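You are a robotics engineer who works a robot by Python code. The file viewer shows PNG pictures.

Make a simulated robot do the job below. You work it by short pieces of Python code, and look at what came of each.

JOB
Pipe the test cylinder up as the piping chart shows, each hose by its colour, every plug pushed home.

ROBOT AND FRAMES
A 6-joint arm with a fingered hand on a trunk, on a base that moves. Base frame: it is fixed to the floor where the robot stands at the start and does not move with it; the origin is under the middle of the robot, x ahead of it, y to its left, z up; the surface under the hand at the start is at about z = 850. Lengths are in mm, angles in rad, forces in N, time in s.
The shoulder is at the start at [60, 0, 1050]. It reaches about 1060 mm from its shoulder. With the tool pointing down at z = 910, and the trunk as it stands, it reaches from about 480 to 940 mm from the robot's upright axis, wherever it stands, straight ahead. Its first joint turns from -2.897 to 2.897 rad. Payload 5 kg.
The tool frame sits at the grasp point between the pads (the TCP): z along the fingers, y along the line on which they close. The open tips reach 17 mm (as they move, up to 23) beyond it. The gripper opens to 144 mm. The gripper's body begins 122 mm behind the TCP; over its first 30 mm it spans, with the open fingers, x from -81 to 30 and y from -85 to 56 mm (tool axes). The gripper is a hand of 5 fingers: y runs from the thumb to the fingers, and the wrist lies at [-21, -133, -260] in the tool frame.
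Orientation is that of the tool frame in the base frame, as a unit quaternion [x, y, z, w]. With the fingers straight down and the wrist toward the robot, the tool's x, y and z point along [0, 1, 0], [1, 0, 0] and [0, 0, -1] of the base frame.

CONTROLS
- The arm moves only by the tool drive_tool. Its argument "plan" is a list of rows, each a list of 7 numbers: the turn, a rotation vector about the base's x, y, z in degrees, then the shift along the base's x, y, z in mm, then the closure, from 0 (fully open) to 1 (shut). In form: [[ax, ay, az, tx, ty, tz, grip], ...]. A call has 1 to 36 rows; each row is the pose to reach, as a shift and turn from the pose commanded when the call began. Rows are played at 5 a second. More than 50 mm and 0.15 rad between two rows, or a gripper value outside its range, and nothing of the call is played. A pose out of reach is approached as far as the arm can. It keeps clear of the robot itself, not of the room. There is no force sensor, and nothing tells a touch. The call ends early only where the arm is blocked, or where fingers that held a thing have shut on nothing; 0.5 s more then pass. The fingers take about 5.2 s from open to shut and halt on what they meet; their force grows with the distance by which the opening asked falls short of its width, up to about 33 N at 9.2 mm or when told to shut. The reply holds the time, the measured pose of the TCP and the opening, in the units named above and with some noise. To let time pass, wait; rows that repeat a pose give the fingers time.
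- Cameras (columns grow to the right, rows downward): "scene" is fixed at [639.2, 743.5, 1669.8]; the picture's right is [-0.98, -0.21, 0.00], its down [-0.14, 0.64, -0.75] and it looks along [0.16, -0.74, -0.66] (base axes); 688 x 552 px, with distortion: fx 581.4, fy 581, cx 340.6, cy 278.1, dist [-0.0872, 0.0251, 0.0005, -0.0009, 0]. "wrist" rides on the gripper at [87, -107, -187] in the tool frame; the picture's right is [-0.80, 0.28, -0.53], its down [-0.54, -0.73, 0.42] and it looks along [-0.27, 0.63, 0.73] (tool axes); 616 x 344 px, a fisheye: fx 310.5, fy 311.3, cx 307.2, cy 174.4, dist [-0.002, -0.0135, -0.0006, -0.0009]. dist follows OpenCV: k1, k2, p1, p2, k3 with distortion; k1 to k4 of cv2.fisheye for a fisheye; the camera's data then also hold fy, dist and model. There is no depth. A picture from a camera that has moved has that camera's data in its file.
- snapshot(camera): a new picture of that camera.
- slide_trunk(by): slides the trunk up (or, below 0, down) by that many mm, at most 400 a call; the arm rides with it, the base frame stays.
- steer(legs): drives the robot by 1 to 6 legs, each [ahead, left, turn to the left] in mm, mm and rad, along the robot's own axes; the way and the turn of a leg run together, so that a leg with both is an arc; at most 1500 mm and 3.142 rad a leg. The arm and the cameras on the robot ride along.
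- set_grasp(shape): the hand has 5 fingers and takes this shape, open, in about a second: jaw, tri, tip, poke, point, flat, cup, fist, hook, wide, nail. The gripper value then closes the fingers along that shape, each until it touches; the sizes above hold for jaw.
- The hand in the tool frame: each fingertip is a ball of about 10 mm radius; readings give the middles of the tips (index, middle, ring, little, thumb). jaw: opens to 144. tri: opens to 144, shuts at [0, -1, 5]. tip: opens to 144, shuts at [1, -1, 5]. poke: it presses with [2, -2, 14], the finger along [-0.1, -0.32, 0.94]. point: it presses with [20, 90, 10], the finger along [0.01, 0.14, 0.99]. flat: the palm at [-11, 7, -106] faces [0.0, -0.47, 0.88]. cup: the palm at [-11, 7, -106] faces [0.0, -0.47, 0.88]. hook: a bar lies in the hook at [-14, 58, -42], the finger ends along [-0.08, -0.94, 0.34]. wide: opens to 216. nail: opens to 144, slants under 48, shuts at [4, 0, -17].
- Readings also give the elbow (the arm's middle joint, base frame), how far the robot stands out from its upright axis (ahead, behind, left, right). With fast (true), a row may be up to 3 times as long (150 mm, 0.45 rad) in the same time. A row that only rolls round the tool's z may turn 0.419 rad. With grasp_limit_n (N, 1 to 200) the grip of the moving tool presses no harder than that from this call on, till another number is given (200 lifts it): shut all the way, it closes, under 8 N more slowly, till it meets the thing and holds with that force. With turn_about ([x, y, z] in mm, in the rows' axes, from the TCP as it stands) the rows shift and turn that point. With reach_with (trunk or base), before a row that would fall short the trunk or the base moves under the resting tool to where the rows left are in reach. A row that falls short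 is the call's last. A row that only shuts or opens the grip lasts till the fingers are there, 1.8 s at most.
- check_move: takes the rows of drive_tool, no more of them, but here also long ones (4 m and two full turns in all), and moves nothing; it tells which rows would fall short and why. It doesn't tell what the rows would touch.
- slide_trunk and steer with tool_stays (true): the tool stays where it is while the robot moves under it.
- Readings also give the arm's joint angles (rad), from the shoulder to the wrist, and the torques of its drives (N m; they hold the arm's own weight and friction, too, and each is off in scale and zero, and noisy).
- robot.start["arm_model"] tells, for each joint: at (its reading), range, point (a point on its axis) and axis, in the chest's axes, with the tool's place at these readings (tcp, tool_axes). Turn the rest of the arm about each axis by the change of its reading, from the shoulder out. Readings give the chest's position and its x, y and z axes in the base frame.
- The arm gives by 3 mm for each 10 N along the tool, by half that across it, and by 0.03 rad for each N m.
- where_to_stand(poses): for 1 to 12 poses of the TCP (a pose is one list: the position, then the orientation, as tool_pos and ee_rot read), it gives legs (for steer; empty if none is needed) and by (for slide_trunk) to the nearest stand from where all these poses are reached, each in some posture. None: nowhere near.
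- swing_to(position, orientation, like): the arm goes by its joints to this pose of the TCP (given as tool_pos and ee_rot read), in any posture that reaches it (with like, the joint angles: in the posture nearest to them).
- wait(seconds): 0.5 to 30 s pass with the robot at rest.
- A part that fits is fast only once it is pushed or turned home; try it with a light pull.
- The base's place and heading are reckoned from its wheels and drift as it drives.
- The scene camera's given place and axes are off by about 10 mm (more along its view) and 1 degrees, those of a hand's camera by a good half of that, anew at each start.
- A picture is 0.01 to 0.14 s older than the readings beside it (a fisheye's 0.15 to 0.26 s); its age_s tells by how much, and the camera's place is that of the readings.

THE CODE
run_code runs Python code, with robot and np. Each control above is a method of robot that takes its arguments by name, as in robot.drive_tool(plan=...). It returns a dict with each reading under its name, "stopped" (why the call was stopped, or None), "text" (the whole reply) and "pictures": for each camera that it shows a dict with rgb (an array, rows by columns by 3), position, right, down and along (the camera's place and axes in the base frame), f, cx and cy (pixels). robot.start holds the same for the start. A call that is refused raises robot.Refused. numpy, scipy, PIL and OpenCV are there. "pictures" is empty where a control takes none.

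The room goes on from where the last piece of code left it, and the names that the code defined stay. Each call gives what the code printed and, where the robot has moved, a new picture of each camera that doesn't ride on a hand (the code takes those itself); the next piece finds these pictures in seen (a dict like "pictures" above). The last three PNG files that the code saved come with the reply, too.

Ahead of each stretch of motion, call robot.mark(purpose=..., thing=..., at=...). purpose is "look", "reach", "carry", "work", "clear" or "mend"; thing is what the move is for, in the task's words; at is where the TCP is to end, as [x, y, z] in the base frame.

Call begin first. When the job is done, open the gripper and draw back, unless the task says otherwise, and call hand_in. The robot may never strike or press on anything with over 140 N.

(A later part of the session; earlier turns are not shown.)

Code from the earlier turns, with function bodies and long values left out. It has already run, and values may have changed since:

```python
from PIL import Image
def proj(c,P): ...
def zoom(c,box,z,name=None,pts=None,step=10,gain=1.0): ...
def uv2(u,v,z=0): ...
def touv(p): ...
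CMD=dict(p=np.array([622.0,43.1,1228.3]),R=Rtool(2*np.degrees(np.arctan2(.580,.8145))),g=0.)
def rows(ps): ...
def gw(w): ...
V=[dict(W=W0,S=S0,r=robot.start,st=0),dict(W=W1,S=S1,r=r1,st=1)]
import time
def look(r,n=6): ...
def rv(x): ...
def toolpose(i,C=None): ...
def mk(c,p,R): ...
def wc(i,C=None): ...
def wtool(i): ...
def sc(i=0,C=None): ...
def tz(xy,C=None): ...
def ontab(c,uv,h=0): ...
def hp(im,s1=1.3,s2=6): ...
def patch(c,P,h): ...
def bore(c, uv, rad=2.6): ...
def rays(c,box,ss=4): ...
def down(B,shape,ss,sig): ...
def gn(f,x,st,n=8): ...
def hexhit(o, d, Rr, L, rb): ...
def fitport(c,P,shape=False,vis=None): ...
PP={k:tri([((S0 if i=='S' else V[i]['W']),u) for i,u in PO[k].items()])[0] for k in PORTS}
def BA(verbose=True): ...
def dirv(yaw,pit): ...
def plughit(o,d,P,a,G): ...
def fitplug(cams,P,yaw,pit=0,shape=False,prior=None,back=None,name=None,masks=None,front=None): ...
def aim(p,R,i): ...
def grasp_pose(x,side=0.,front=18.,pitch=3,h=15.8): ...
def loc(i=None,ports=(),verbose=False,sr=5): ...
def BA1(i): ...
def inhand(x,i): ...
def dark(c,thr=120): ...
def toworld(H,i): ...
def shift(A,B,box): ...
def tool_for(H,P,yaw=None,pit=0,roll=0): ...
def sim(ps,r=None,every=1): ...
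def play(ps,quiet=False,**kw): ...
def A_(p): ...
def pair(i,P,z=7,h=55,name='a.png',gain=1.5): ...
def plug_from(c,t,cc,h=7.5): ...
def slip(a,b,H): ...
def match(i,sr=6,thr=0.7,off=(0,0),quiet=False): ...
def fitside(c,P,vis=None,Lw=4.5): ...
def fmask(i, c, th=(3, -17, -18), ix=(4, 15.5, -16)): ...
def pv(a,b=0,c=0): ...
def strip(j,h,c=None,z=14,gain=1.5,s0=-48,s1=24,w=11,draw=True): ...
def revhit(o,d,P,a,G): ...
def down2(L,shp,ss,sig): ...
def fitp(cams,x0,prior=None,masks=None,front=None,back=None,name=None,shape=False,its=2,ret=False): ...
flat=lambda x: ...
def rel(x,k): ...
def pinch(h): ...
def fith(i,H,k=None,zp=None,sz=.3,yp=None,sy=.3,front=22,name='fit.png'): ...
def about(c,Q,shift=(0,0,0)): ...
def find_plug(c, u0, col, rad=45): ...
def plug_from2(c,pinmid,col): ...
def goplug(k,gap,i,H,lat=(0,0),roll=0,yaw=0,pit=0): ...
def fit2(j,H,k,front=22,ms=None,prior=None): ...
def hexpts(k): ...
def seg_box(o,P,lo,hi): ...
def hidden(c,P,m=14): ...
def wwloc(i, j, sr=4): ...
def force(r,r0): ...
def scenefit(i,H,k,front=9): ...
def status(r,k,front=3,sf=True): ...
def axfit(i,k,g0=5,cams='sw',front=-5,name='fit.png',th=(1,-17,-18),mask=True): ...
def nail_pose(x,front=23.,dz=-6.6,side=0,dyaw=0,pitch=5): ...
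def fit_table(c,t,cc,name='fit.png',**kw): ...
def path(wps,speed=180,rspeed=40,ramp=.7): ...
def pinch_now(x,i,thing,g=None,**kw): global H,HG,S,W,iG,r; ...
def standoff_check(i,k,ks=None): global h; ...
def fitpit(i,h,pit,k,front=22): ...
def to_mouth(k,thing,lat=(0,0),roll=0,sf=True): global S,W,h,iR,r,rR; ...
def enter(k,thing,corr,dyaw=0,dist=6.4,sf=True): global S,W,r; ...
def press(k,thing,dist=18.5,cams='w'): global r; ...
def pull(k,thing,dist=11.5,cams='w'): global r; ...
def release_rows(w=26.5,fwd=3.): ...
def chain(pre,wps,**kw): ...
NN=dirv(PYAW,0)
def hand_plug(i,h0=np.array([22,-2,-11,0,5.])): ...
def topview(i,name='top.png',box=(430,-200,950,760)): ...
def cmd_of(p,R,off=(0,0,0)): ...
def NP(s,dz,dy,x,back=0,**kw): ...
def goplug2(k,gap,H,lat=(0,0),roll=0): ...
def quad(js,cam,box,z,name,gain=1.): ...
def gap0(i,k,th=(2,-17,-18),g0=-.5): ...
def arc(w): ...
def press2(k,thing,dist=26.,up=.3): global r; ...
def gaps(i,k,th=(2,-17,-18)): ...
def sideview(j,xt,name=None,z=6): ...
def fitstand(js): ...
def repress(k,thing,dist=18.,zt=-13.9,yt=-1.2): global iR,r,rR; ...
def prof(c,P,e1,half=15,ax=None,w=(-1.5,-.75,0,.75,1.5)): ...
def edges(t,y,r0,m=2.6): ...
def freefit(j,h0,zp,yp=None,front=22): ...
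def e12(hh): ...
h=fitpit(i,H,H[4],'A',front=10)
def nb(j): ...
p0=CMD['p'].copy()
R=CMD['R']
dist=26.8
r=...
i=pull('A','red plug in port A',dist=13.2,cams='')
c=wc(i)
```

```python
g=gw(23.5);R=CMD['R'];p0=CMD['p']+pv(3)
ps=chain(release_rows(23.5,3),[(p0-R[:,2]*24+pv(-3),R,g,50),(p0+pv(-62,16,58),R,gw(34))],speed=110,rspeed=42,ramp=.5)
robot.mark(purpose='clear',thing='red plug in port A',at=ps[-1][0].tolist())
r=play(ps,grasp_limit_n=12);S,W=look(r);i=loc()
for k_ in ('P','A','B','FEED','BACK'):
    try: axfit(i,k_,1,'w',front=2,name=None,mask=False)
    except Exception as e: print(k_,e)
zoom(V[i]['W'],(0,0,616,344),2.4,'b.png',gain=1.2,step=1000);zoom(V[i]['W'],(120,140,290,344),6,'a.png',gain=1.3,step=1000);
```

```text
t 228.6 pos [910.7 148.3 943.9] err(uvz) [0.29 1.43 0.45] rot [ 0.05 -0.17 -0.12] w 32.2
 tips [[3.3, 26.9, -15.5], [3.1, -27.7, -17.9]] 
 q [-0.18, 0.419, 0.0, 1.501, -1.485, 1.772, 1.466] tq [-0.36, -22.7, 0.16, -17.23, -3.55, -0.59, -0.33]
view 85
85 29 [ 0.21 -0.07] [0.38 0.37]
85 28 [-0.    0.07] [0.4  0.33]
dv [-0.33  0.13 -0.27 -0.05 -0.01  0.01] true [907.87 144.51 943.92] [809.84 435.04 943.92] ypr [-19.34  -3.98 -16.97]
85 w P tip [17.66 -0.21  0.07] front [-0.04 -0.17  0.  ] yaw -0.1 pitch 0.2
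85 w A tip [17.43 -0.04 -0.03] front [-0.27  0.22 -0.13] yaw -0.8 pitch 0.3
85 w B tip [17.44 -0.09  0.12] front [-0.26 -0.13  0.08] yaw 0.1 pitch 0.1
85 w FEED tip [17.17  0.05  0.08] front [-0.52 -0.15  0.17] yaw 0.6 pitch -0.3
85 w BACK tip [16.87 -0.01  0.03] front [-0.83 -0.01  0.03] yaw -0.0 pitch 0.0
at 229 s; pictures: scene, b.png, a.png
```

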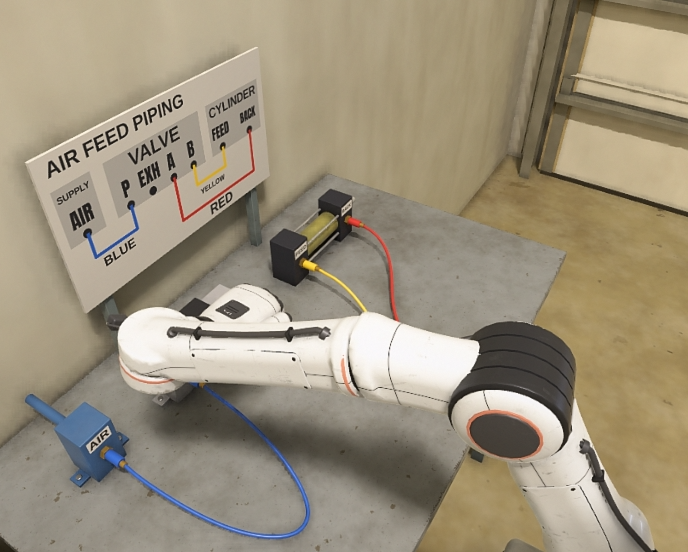

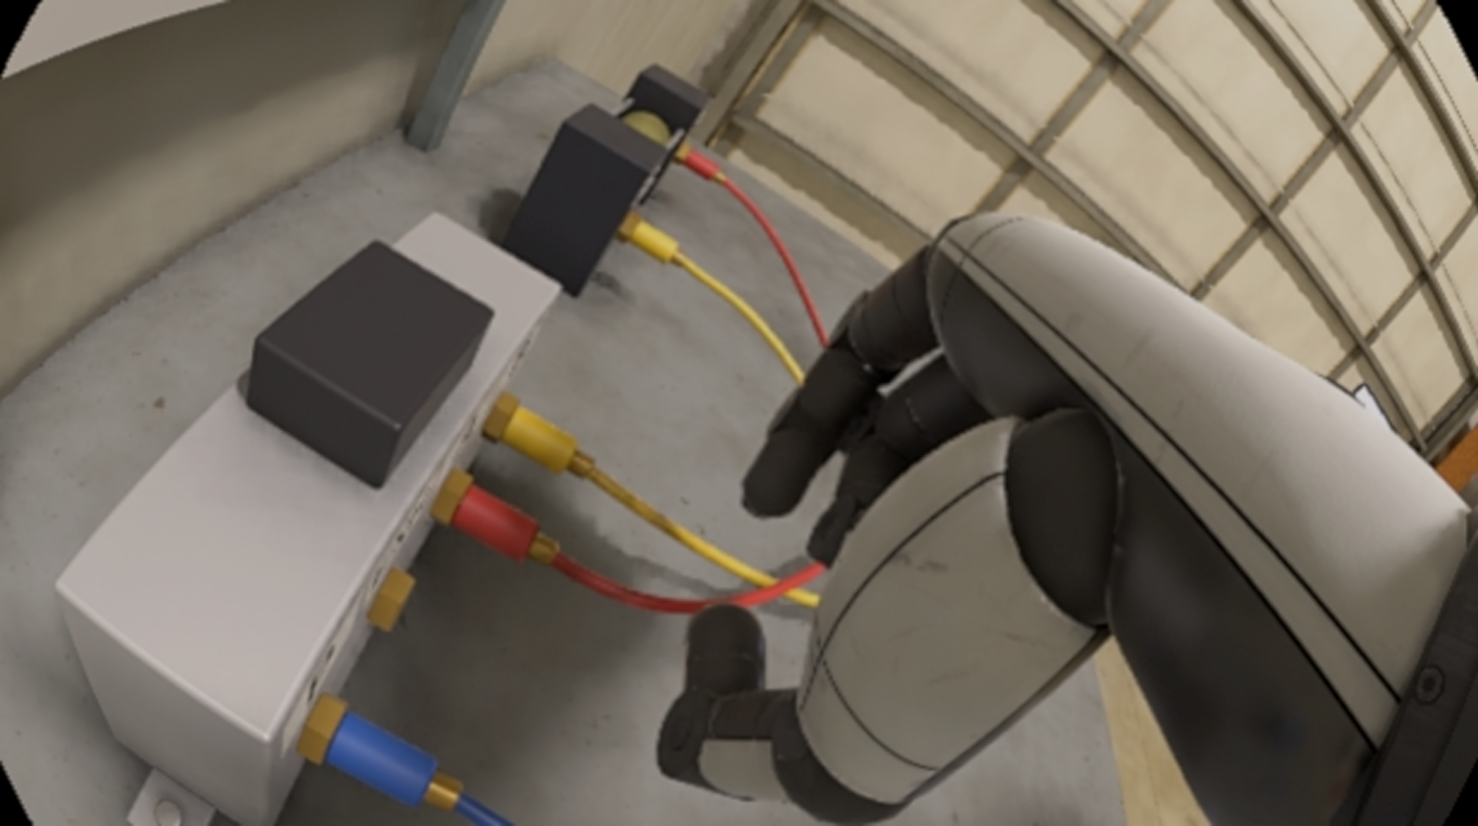

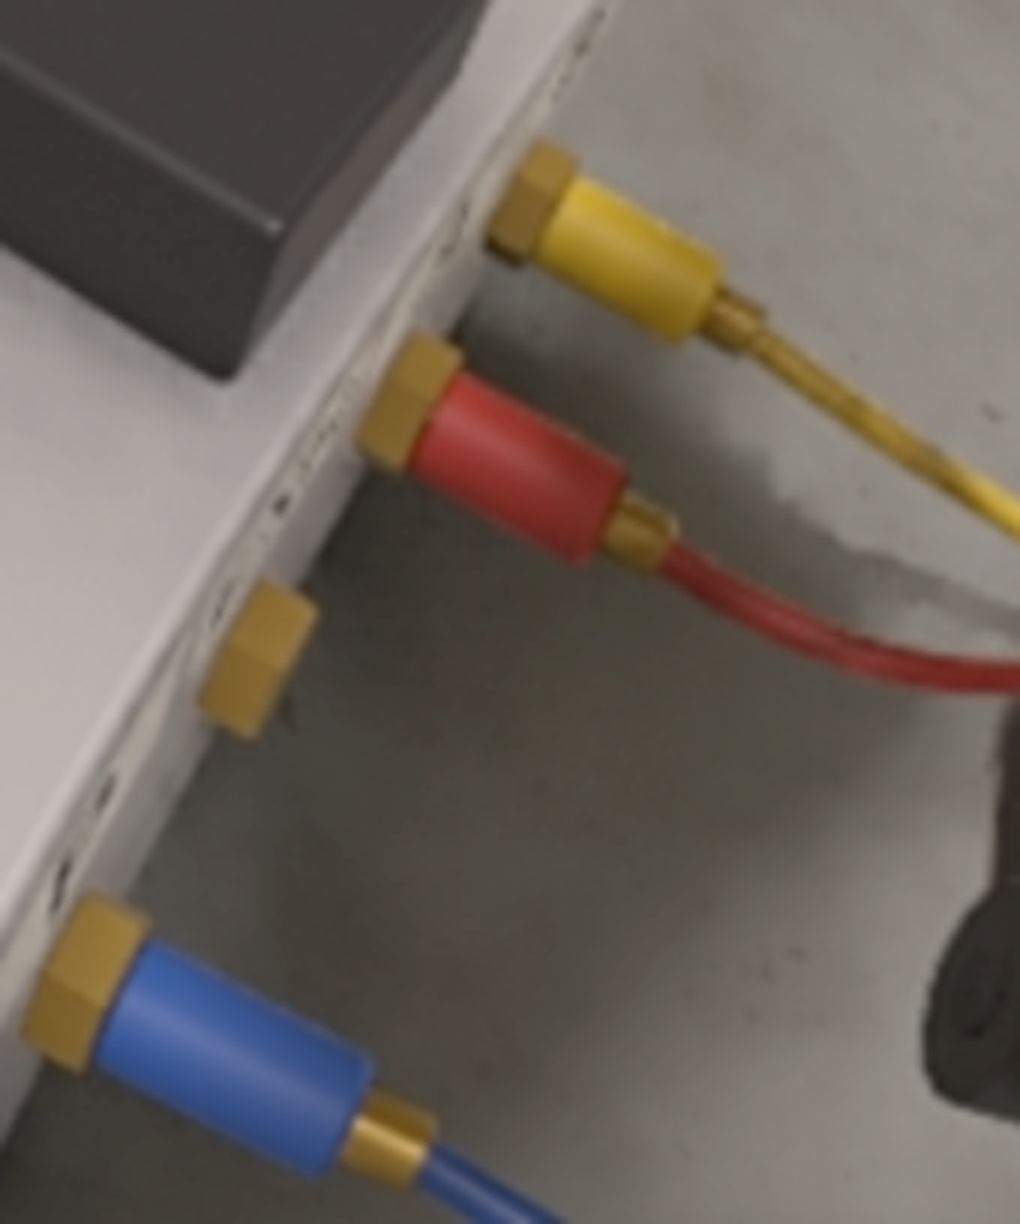

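```python
p=uv2(660,470,1060);ps=path([(CMD['p']+pv(-30,5,45),CMD['R'],gw(60)),(p,CMD['R'],.25)],speed=150,ramp=.6)
t_=robot.check_move(plan=rows(ps))['text'];print(len(ps),t_);sim(ps,every=5)
if t_.startswith('every'):
    robot.mark(purpose='clear',thing='the piped hoses',at=p.tolist())
    r=play(ps);S,W=look(r);i=loc()
    for k_ in ('AIR','P','A','B','FEED','BACK'):
        try: axfit(i,k_,1,'s',front=2,name=None,mask=False)
        except Exception as e: print(k_,e)
    zoom(V[i]['W'],(0,0,616,344),2.4,'b.png',gain=1.2,step=1000);zoom(V[i]['S'],(10,40,510,552),2.6,'a.png',step=1000)
    Image.fromarray(np.hstack([zoom(V[j]['S'],(85,430,145,485),10,gain=1.2,step=1000) for j in (68,85)])).save('c.png')
```

```text
17 every row is in reach
fingertips at the last pose, as now bent (base frame): [[772.0, 207.0, 1085.0], [771.0, 256.0, 1123.0], [751.0, 271.0, 1131.0], [737.0, 280.0, 1139.0], [791.0, 257.0, 1070.0]]
0 [810. 438. 945.] [-0.18  0.43  0.    1.49 -1.49  1.77  1.46] 0.0 0.01
5 [782. 443. 987.] [-0.2   0.32  0.    1.54 -1.51  1.84  1.39] 0.0 0.03
10 [ 727.  455. 1029.] [-0.24  0.16  0.    1.65 -1.55  1.93  1.33] 0.0 0.04
15 [ 661.  470. 1060.] [-0.31 -0.02  0.    1.78 -1.59  2.05  1.27] 0.0 0.02
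16 [ 660.  470. 1060.] [-0.31 -0.02  0.    1.78 -1.6   2.05  1.27] 0.0 0.0
t 232.4 pos [ 777.3  228.2 1061. ] err(uvz) [-0.98  1.13  1.  ] rot [ 0.05 -0.17 -0.12] w 109.5
 tips [[0.1, 63.9, 6.2], [0.1, -64.9, 3.4]] 
 q [-0.312, -0.028, 0.0, 1.778, -1.599, 2.061, 1.264] tq [0.3, -13.58, -0.23, -17.59, -3.61, -1.18, -0.25]
view 86
86 85 [-1.25 -0.07] [0.43 0.49]
86 88 [-0.01 -0.01] [0.32 0.36]
dv [1.16 0.42 1.15 0.07 0.01 0.09] true [ 776.09  224.81 1062.41] [ 658.99  467.53 1062.41] ypr [-19.33  -3.9  -16.9 ]
86 s AIR tip [16.88 -0.06  0.01] front [-0.82  0.03  0.06] yaw -0.3 pitch -0.1
86 s P tip [16.55 -0.07  0.02] front [-1.14  0.03  0.  ] yaw -0.3 pitch 0.1
86 s A tip [16.7 -0.   0. ] front [-1. -0.  0.] yaw 0.0 pitch 0.0
86 s B tip [12.44  0.01  0.02] front [-5.26 -0.04  0.  ] yaw 0.2 pitch 0.1
86 s FEED tip [17.97  0.01  0.04] front [ 0.28 -0.09  0.09] yaw 0.3 pitch -0.2
86 s BACK tip [17.48 -0.12  0.02] front [-0.21  0.13 -0.07] yaw -0.8 pitch 0.3
at 232 s; pictures: scene, b.png, a.png, c.png
```

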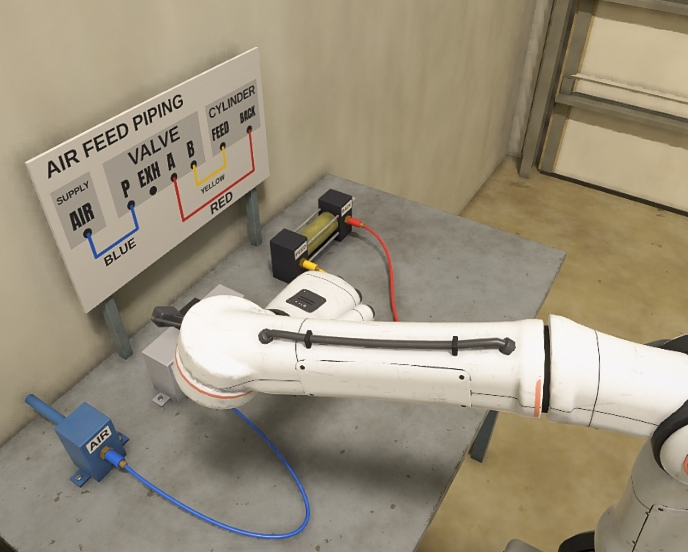

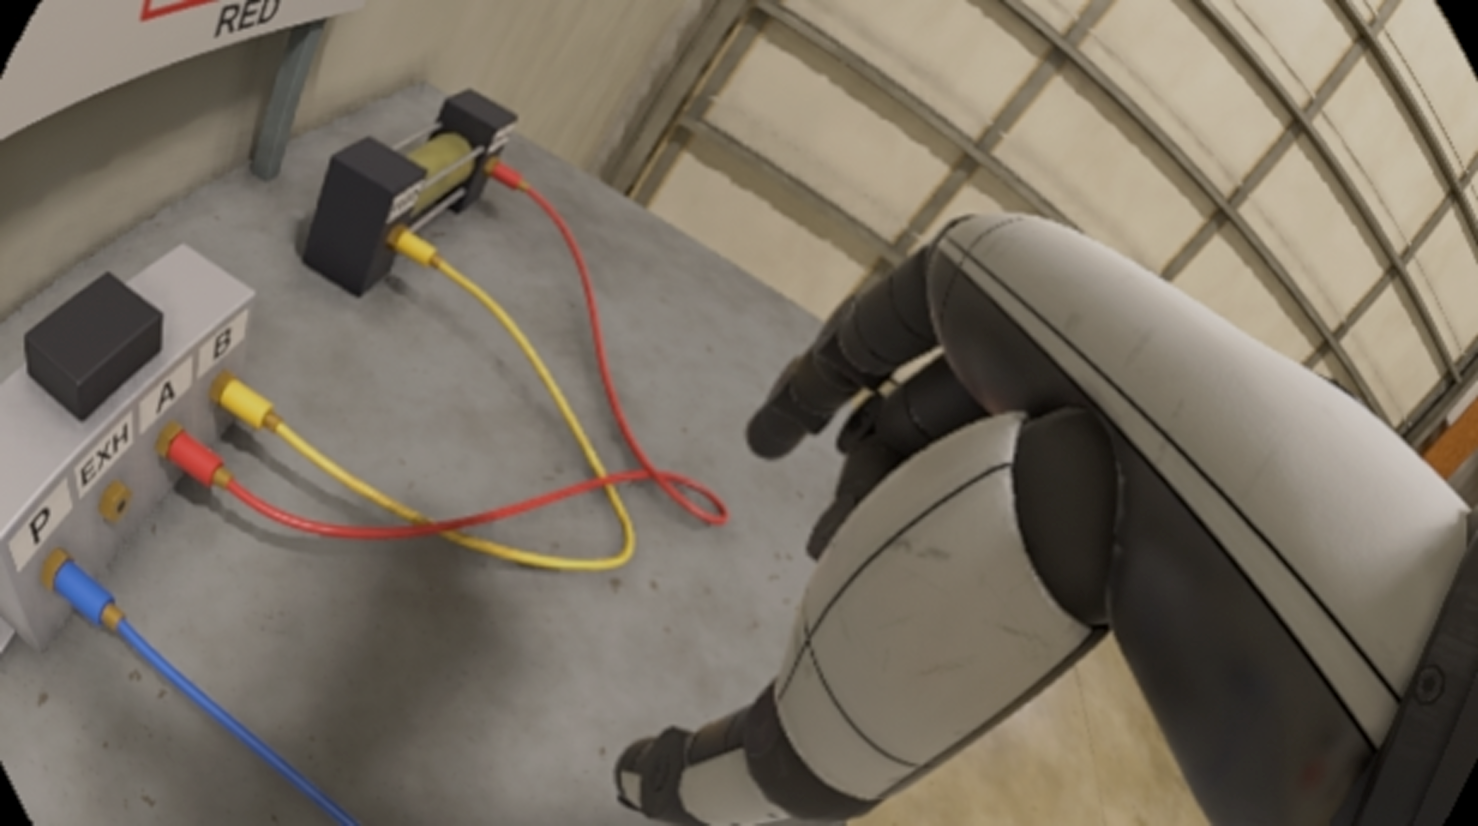

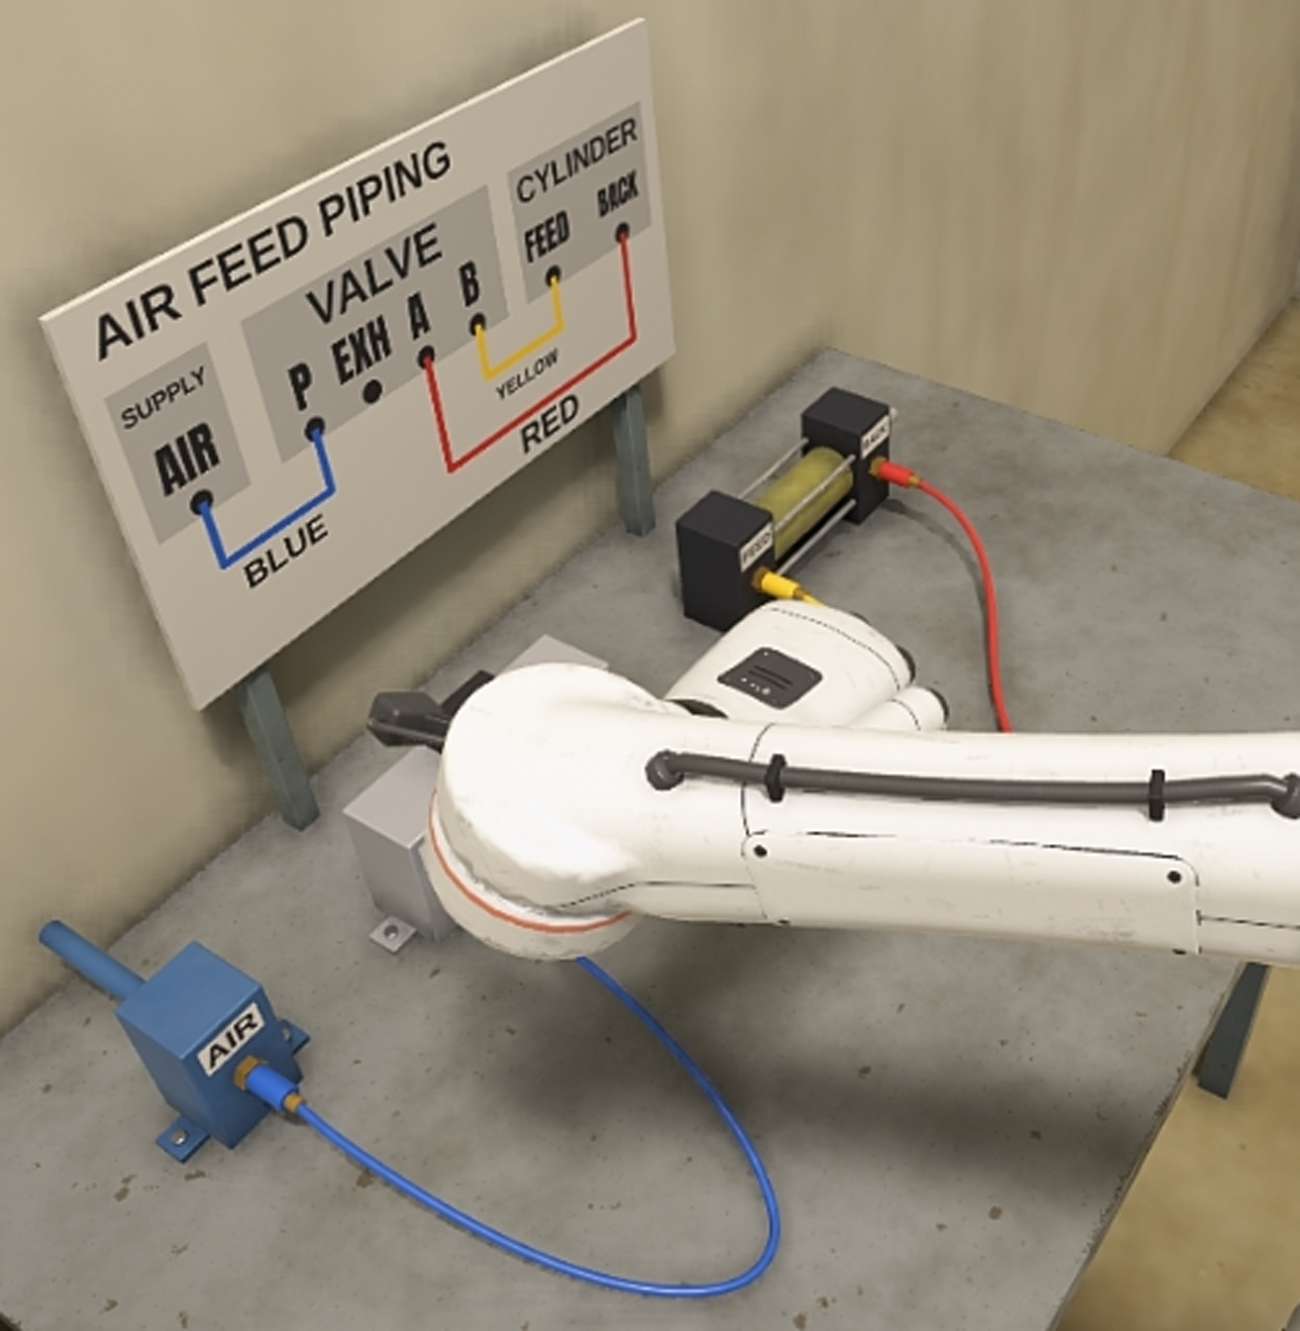

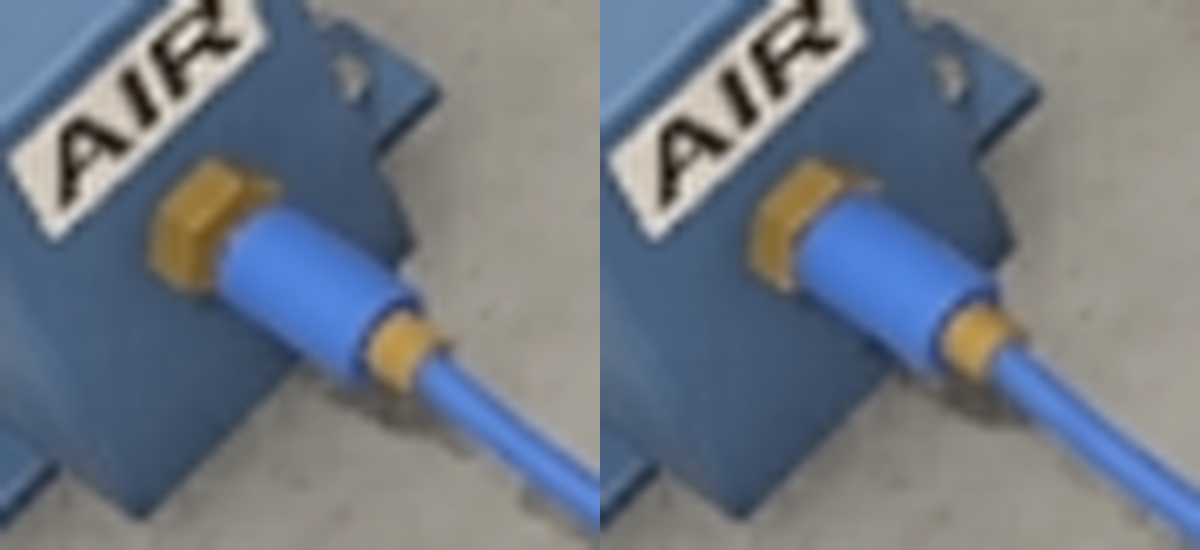

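```python
time.sleep(2.5);S,W=look(r);i=loc()
for k_ in ('P','A','B','FEED','BACK'):
    for g0 in (0,4): axfit(i,k_,g0,'w',front=2,name=None,mask=False)
zoom(V[i]['W'],(235,170,325,245),11,'a.png',gain=1.2,step=20)
print([touv(ontab(wc(i),u,5)).round() for u in ((273,198),(302,216),(292,202),(286,211))])
```

```text
view 87
87 85 [-1.29 -0.11] [0.43 0.46]
87 89 [ 0.01 -0.  ] [0.33 0.36]
dv [ 1.01  0.4   1.16  0.07 -0.02  0.11] true [ 775.94  224.79 1062.42] [ 658.85  467.47 1062.42] ypr [-19.31  -3.93 -16.88]
87 w P tip [17.57 -0.13  0.04] front [-0.13 -0.04  0.01] yaw -0.3 pitch 0.1
87 w P tip [17.55 -0.11  0.04] front [-0.15 -0.02  0.02] yaw -0.3 pitch 0.0
87 w A tip [17.64 -0.04  0.04] front [-0.06  0.05 -0.05] yaw -0.3 pitch 0.3
87 w A tip [17.34 -0.11  0.06] front [-0.36  0.04  0.  ] yaw -0.5 pitch 0.2
87 w B tip [18.19 -0.    0.12] front [ 0.49 -0.29  0.17] yaw 0.9 pitch -0.2
87 w B tip [18.15  0.02  0.12] front [ 0.46 -0.29  0.13] yaw 1.0 pitch -0.0
87 w FEED tip [18.09  0.01  0.06] front [ 0.39 -0.08  0.1 ] yaw 0.3 pitch -0.1
87 w FEED tip [18.16 -0.    0.05] front [ 0.46 -0.11  0.08] yaw 0.3 pitch -0.1
87 w BACK tip [18.09 -0.04  0.01] front [ 0.39  0.06 -0.06] yaw -0.3 pitch 0.2
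87 w BACK tip [18.33 -0.05  0.  ] front [ 0.63  0.07 -0.06] yaw -0.4 pitch 0.2
[array([633., 200., 855.]), array([570., 205., 855.]), array([596., 183., 855.]), array([603., 214., 855.])]
at 232 s; pictures: a.png
```

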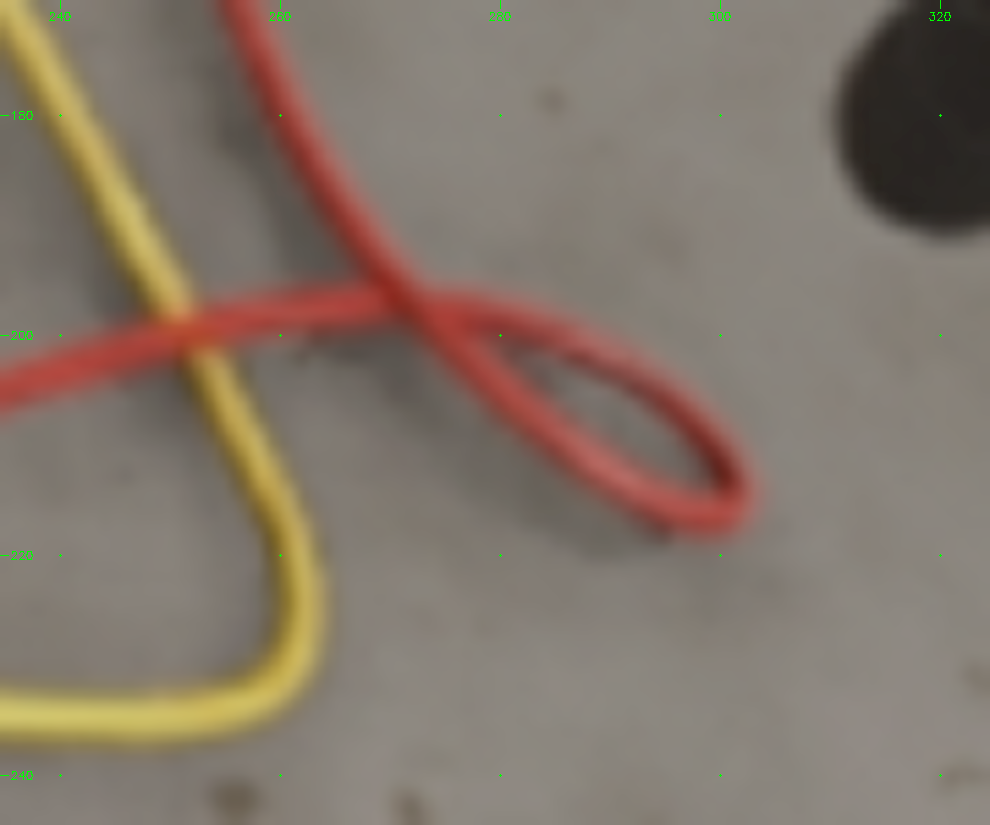

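Request:
hand_in()

```text
Handed in.
```

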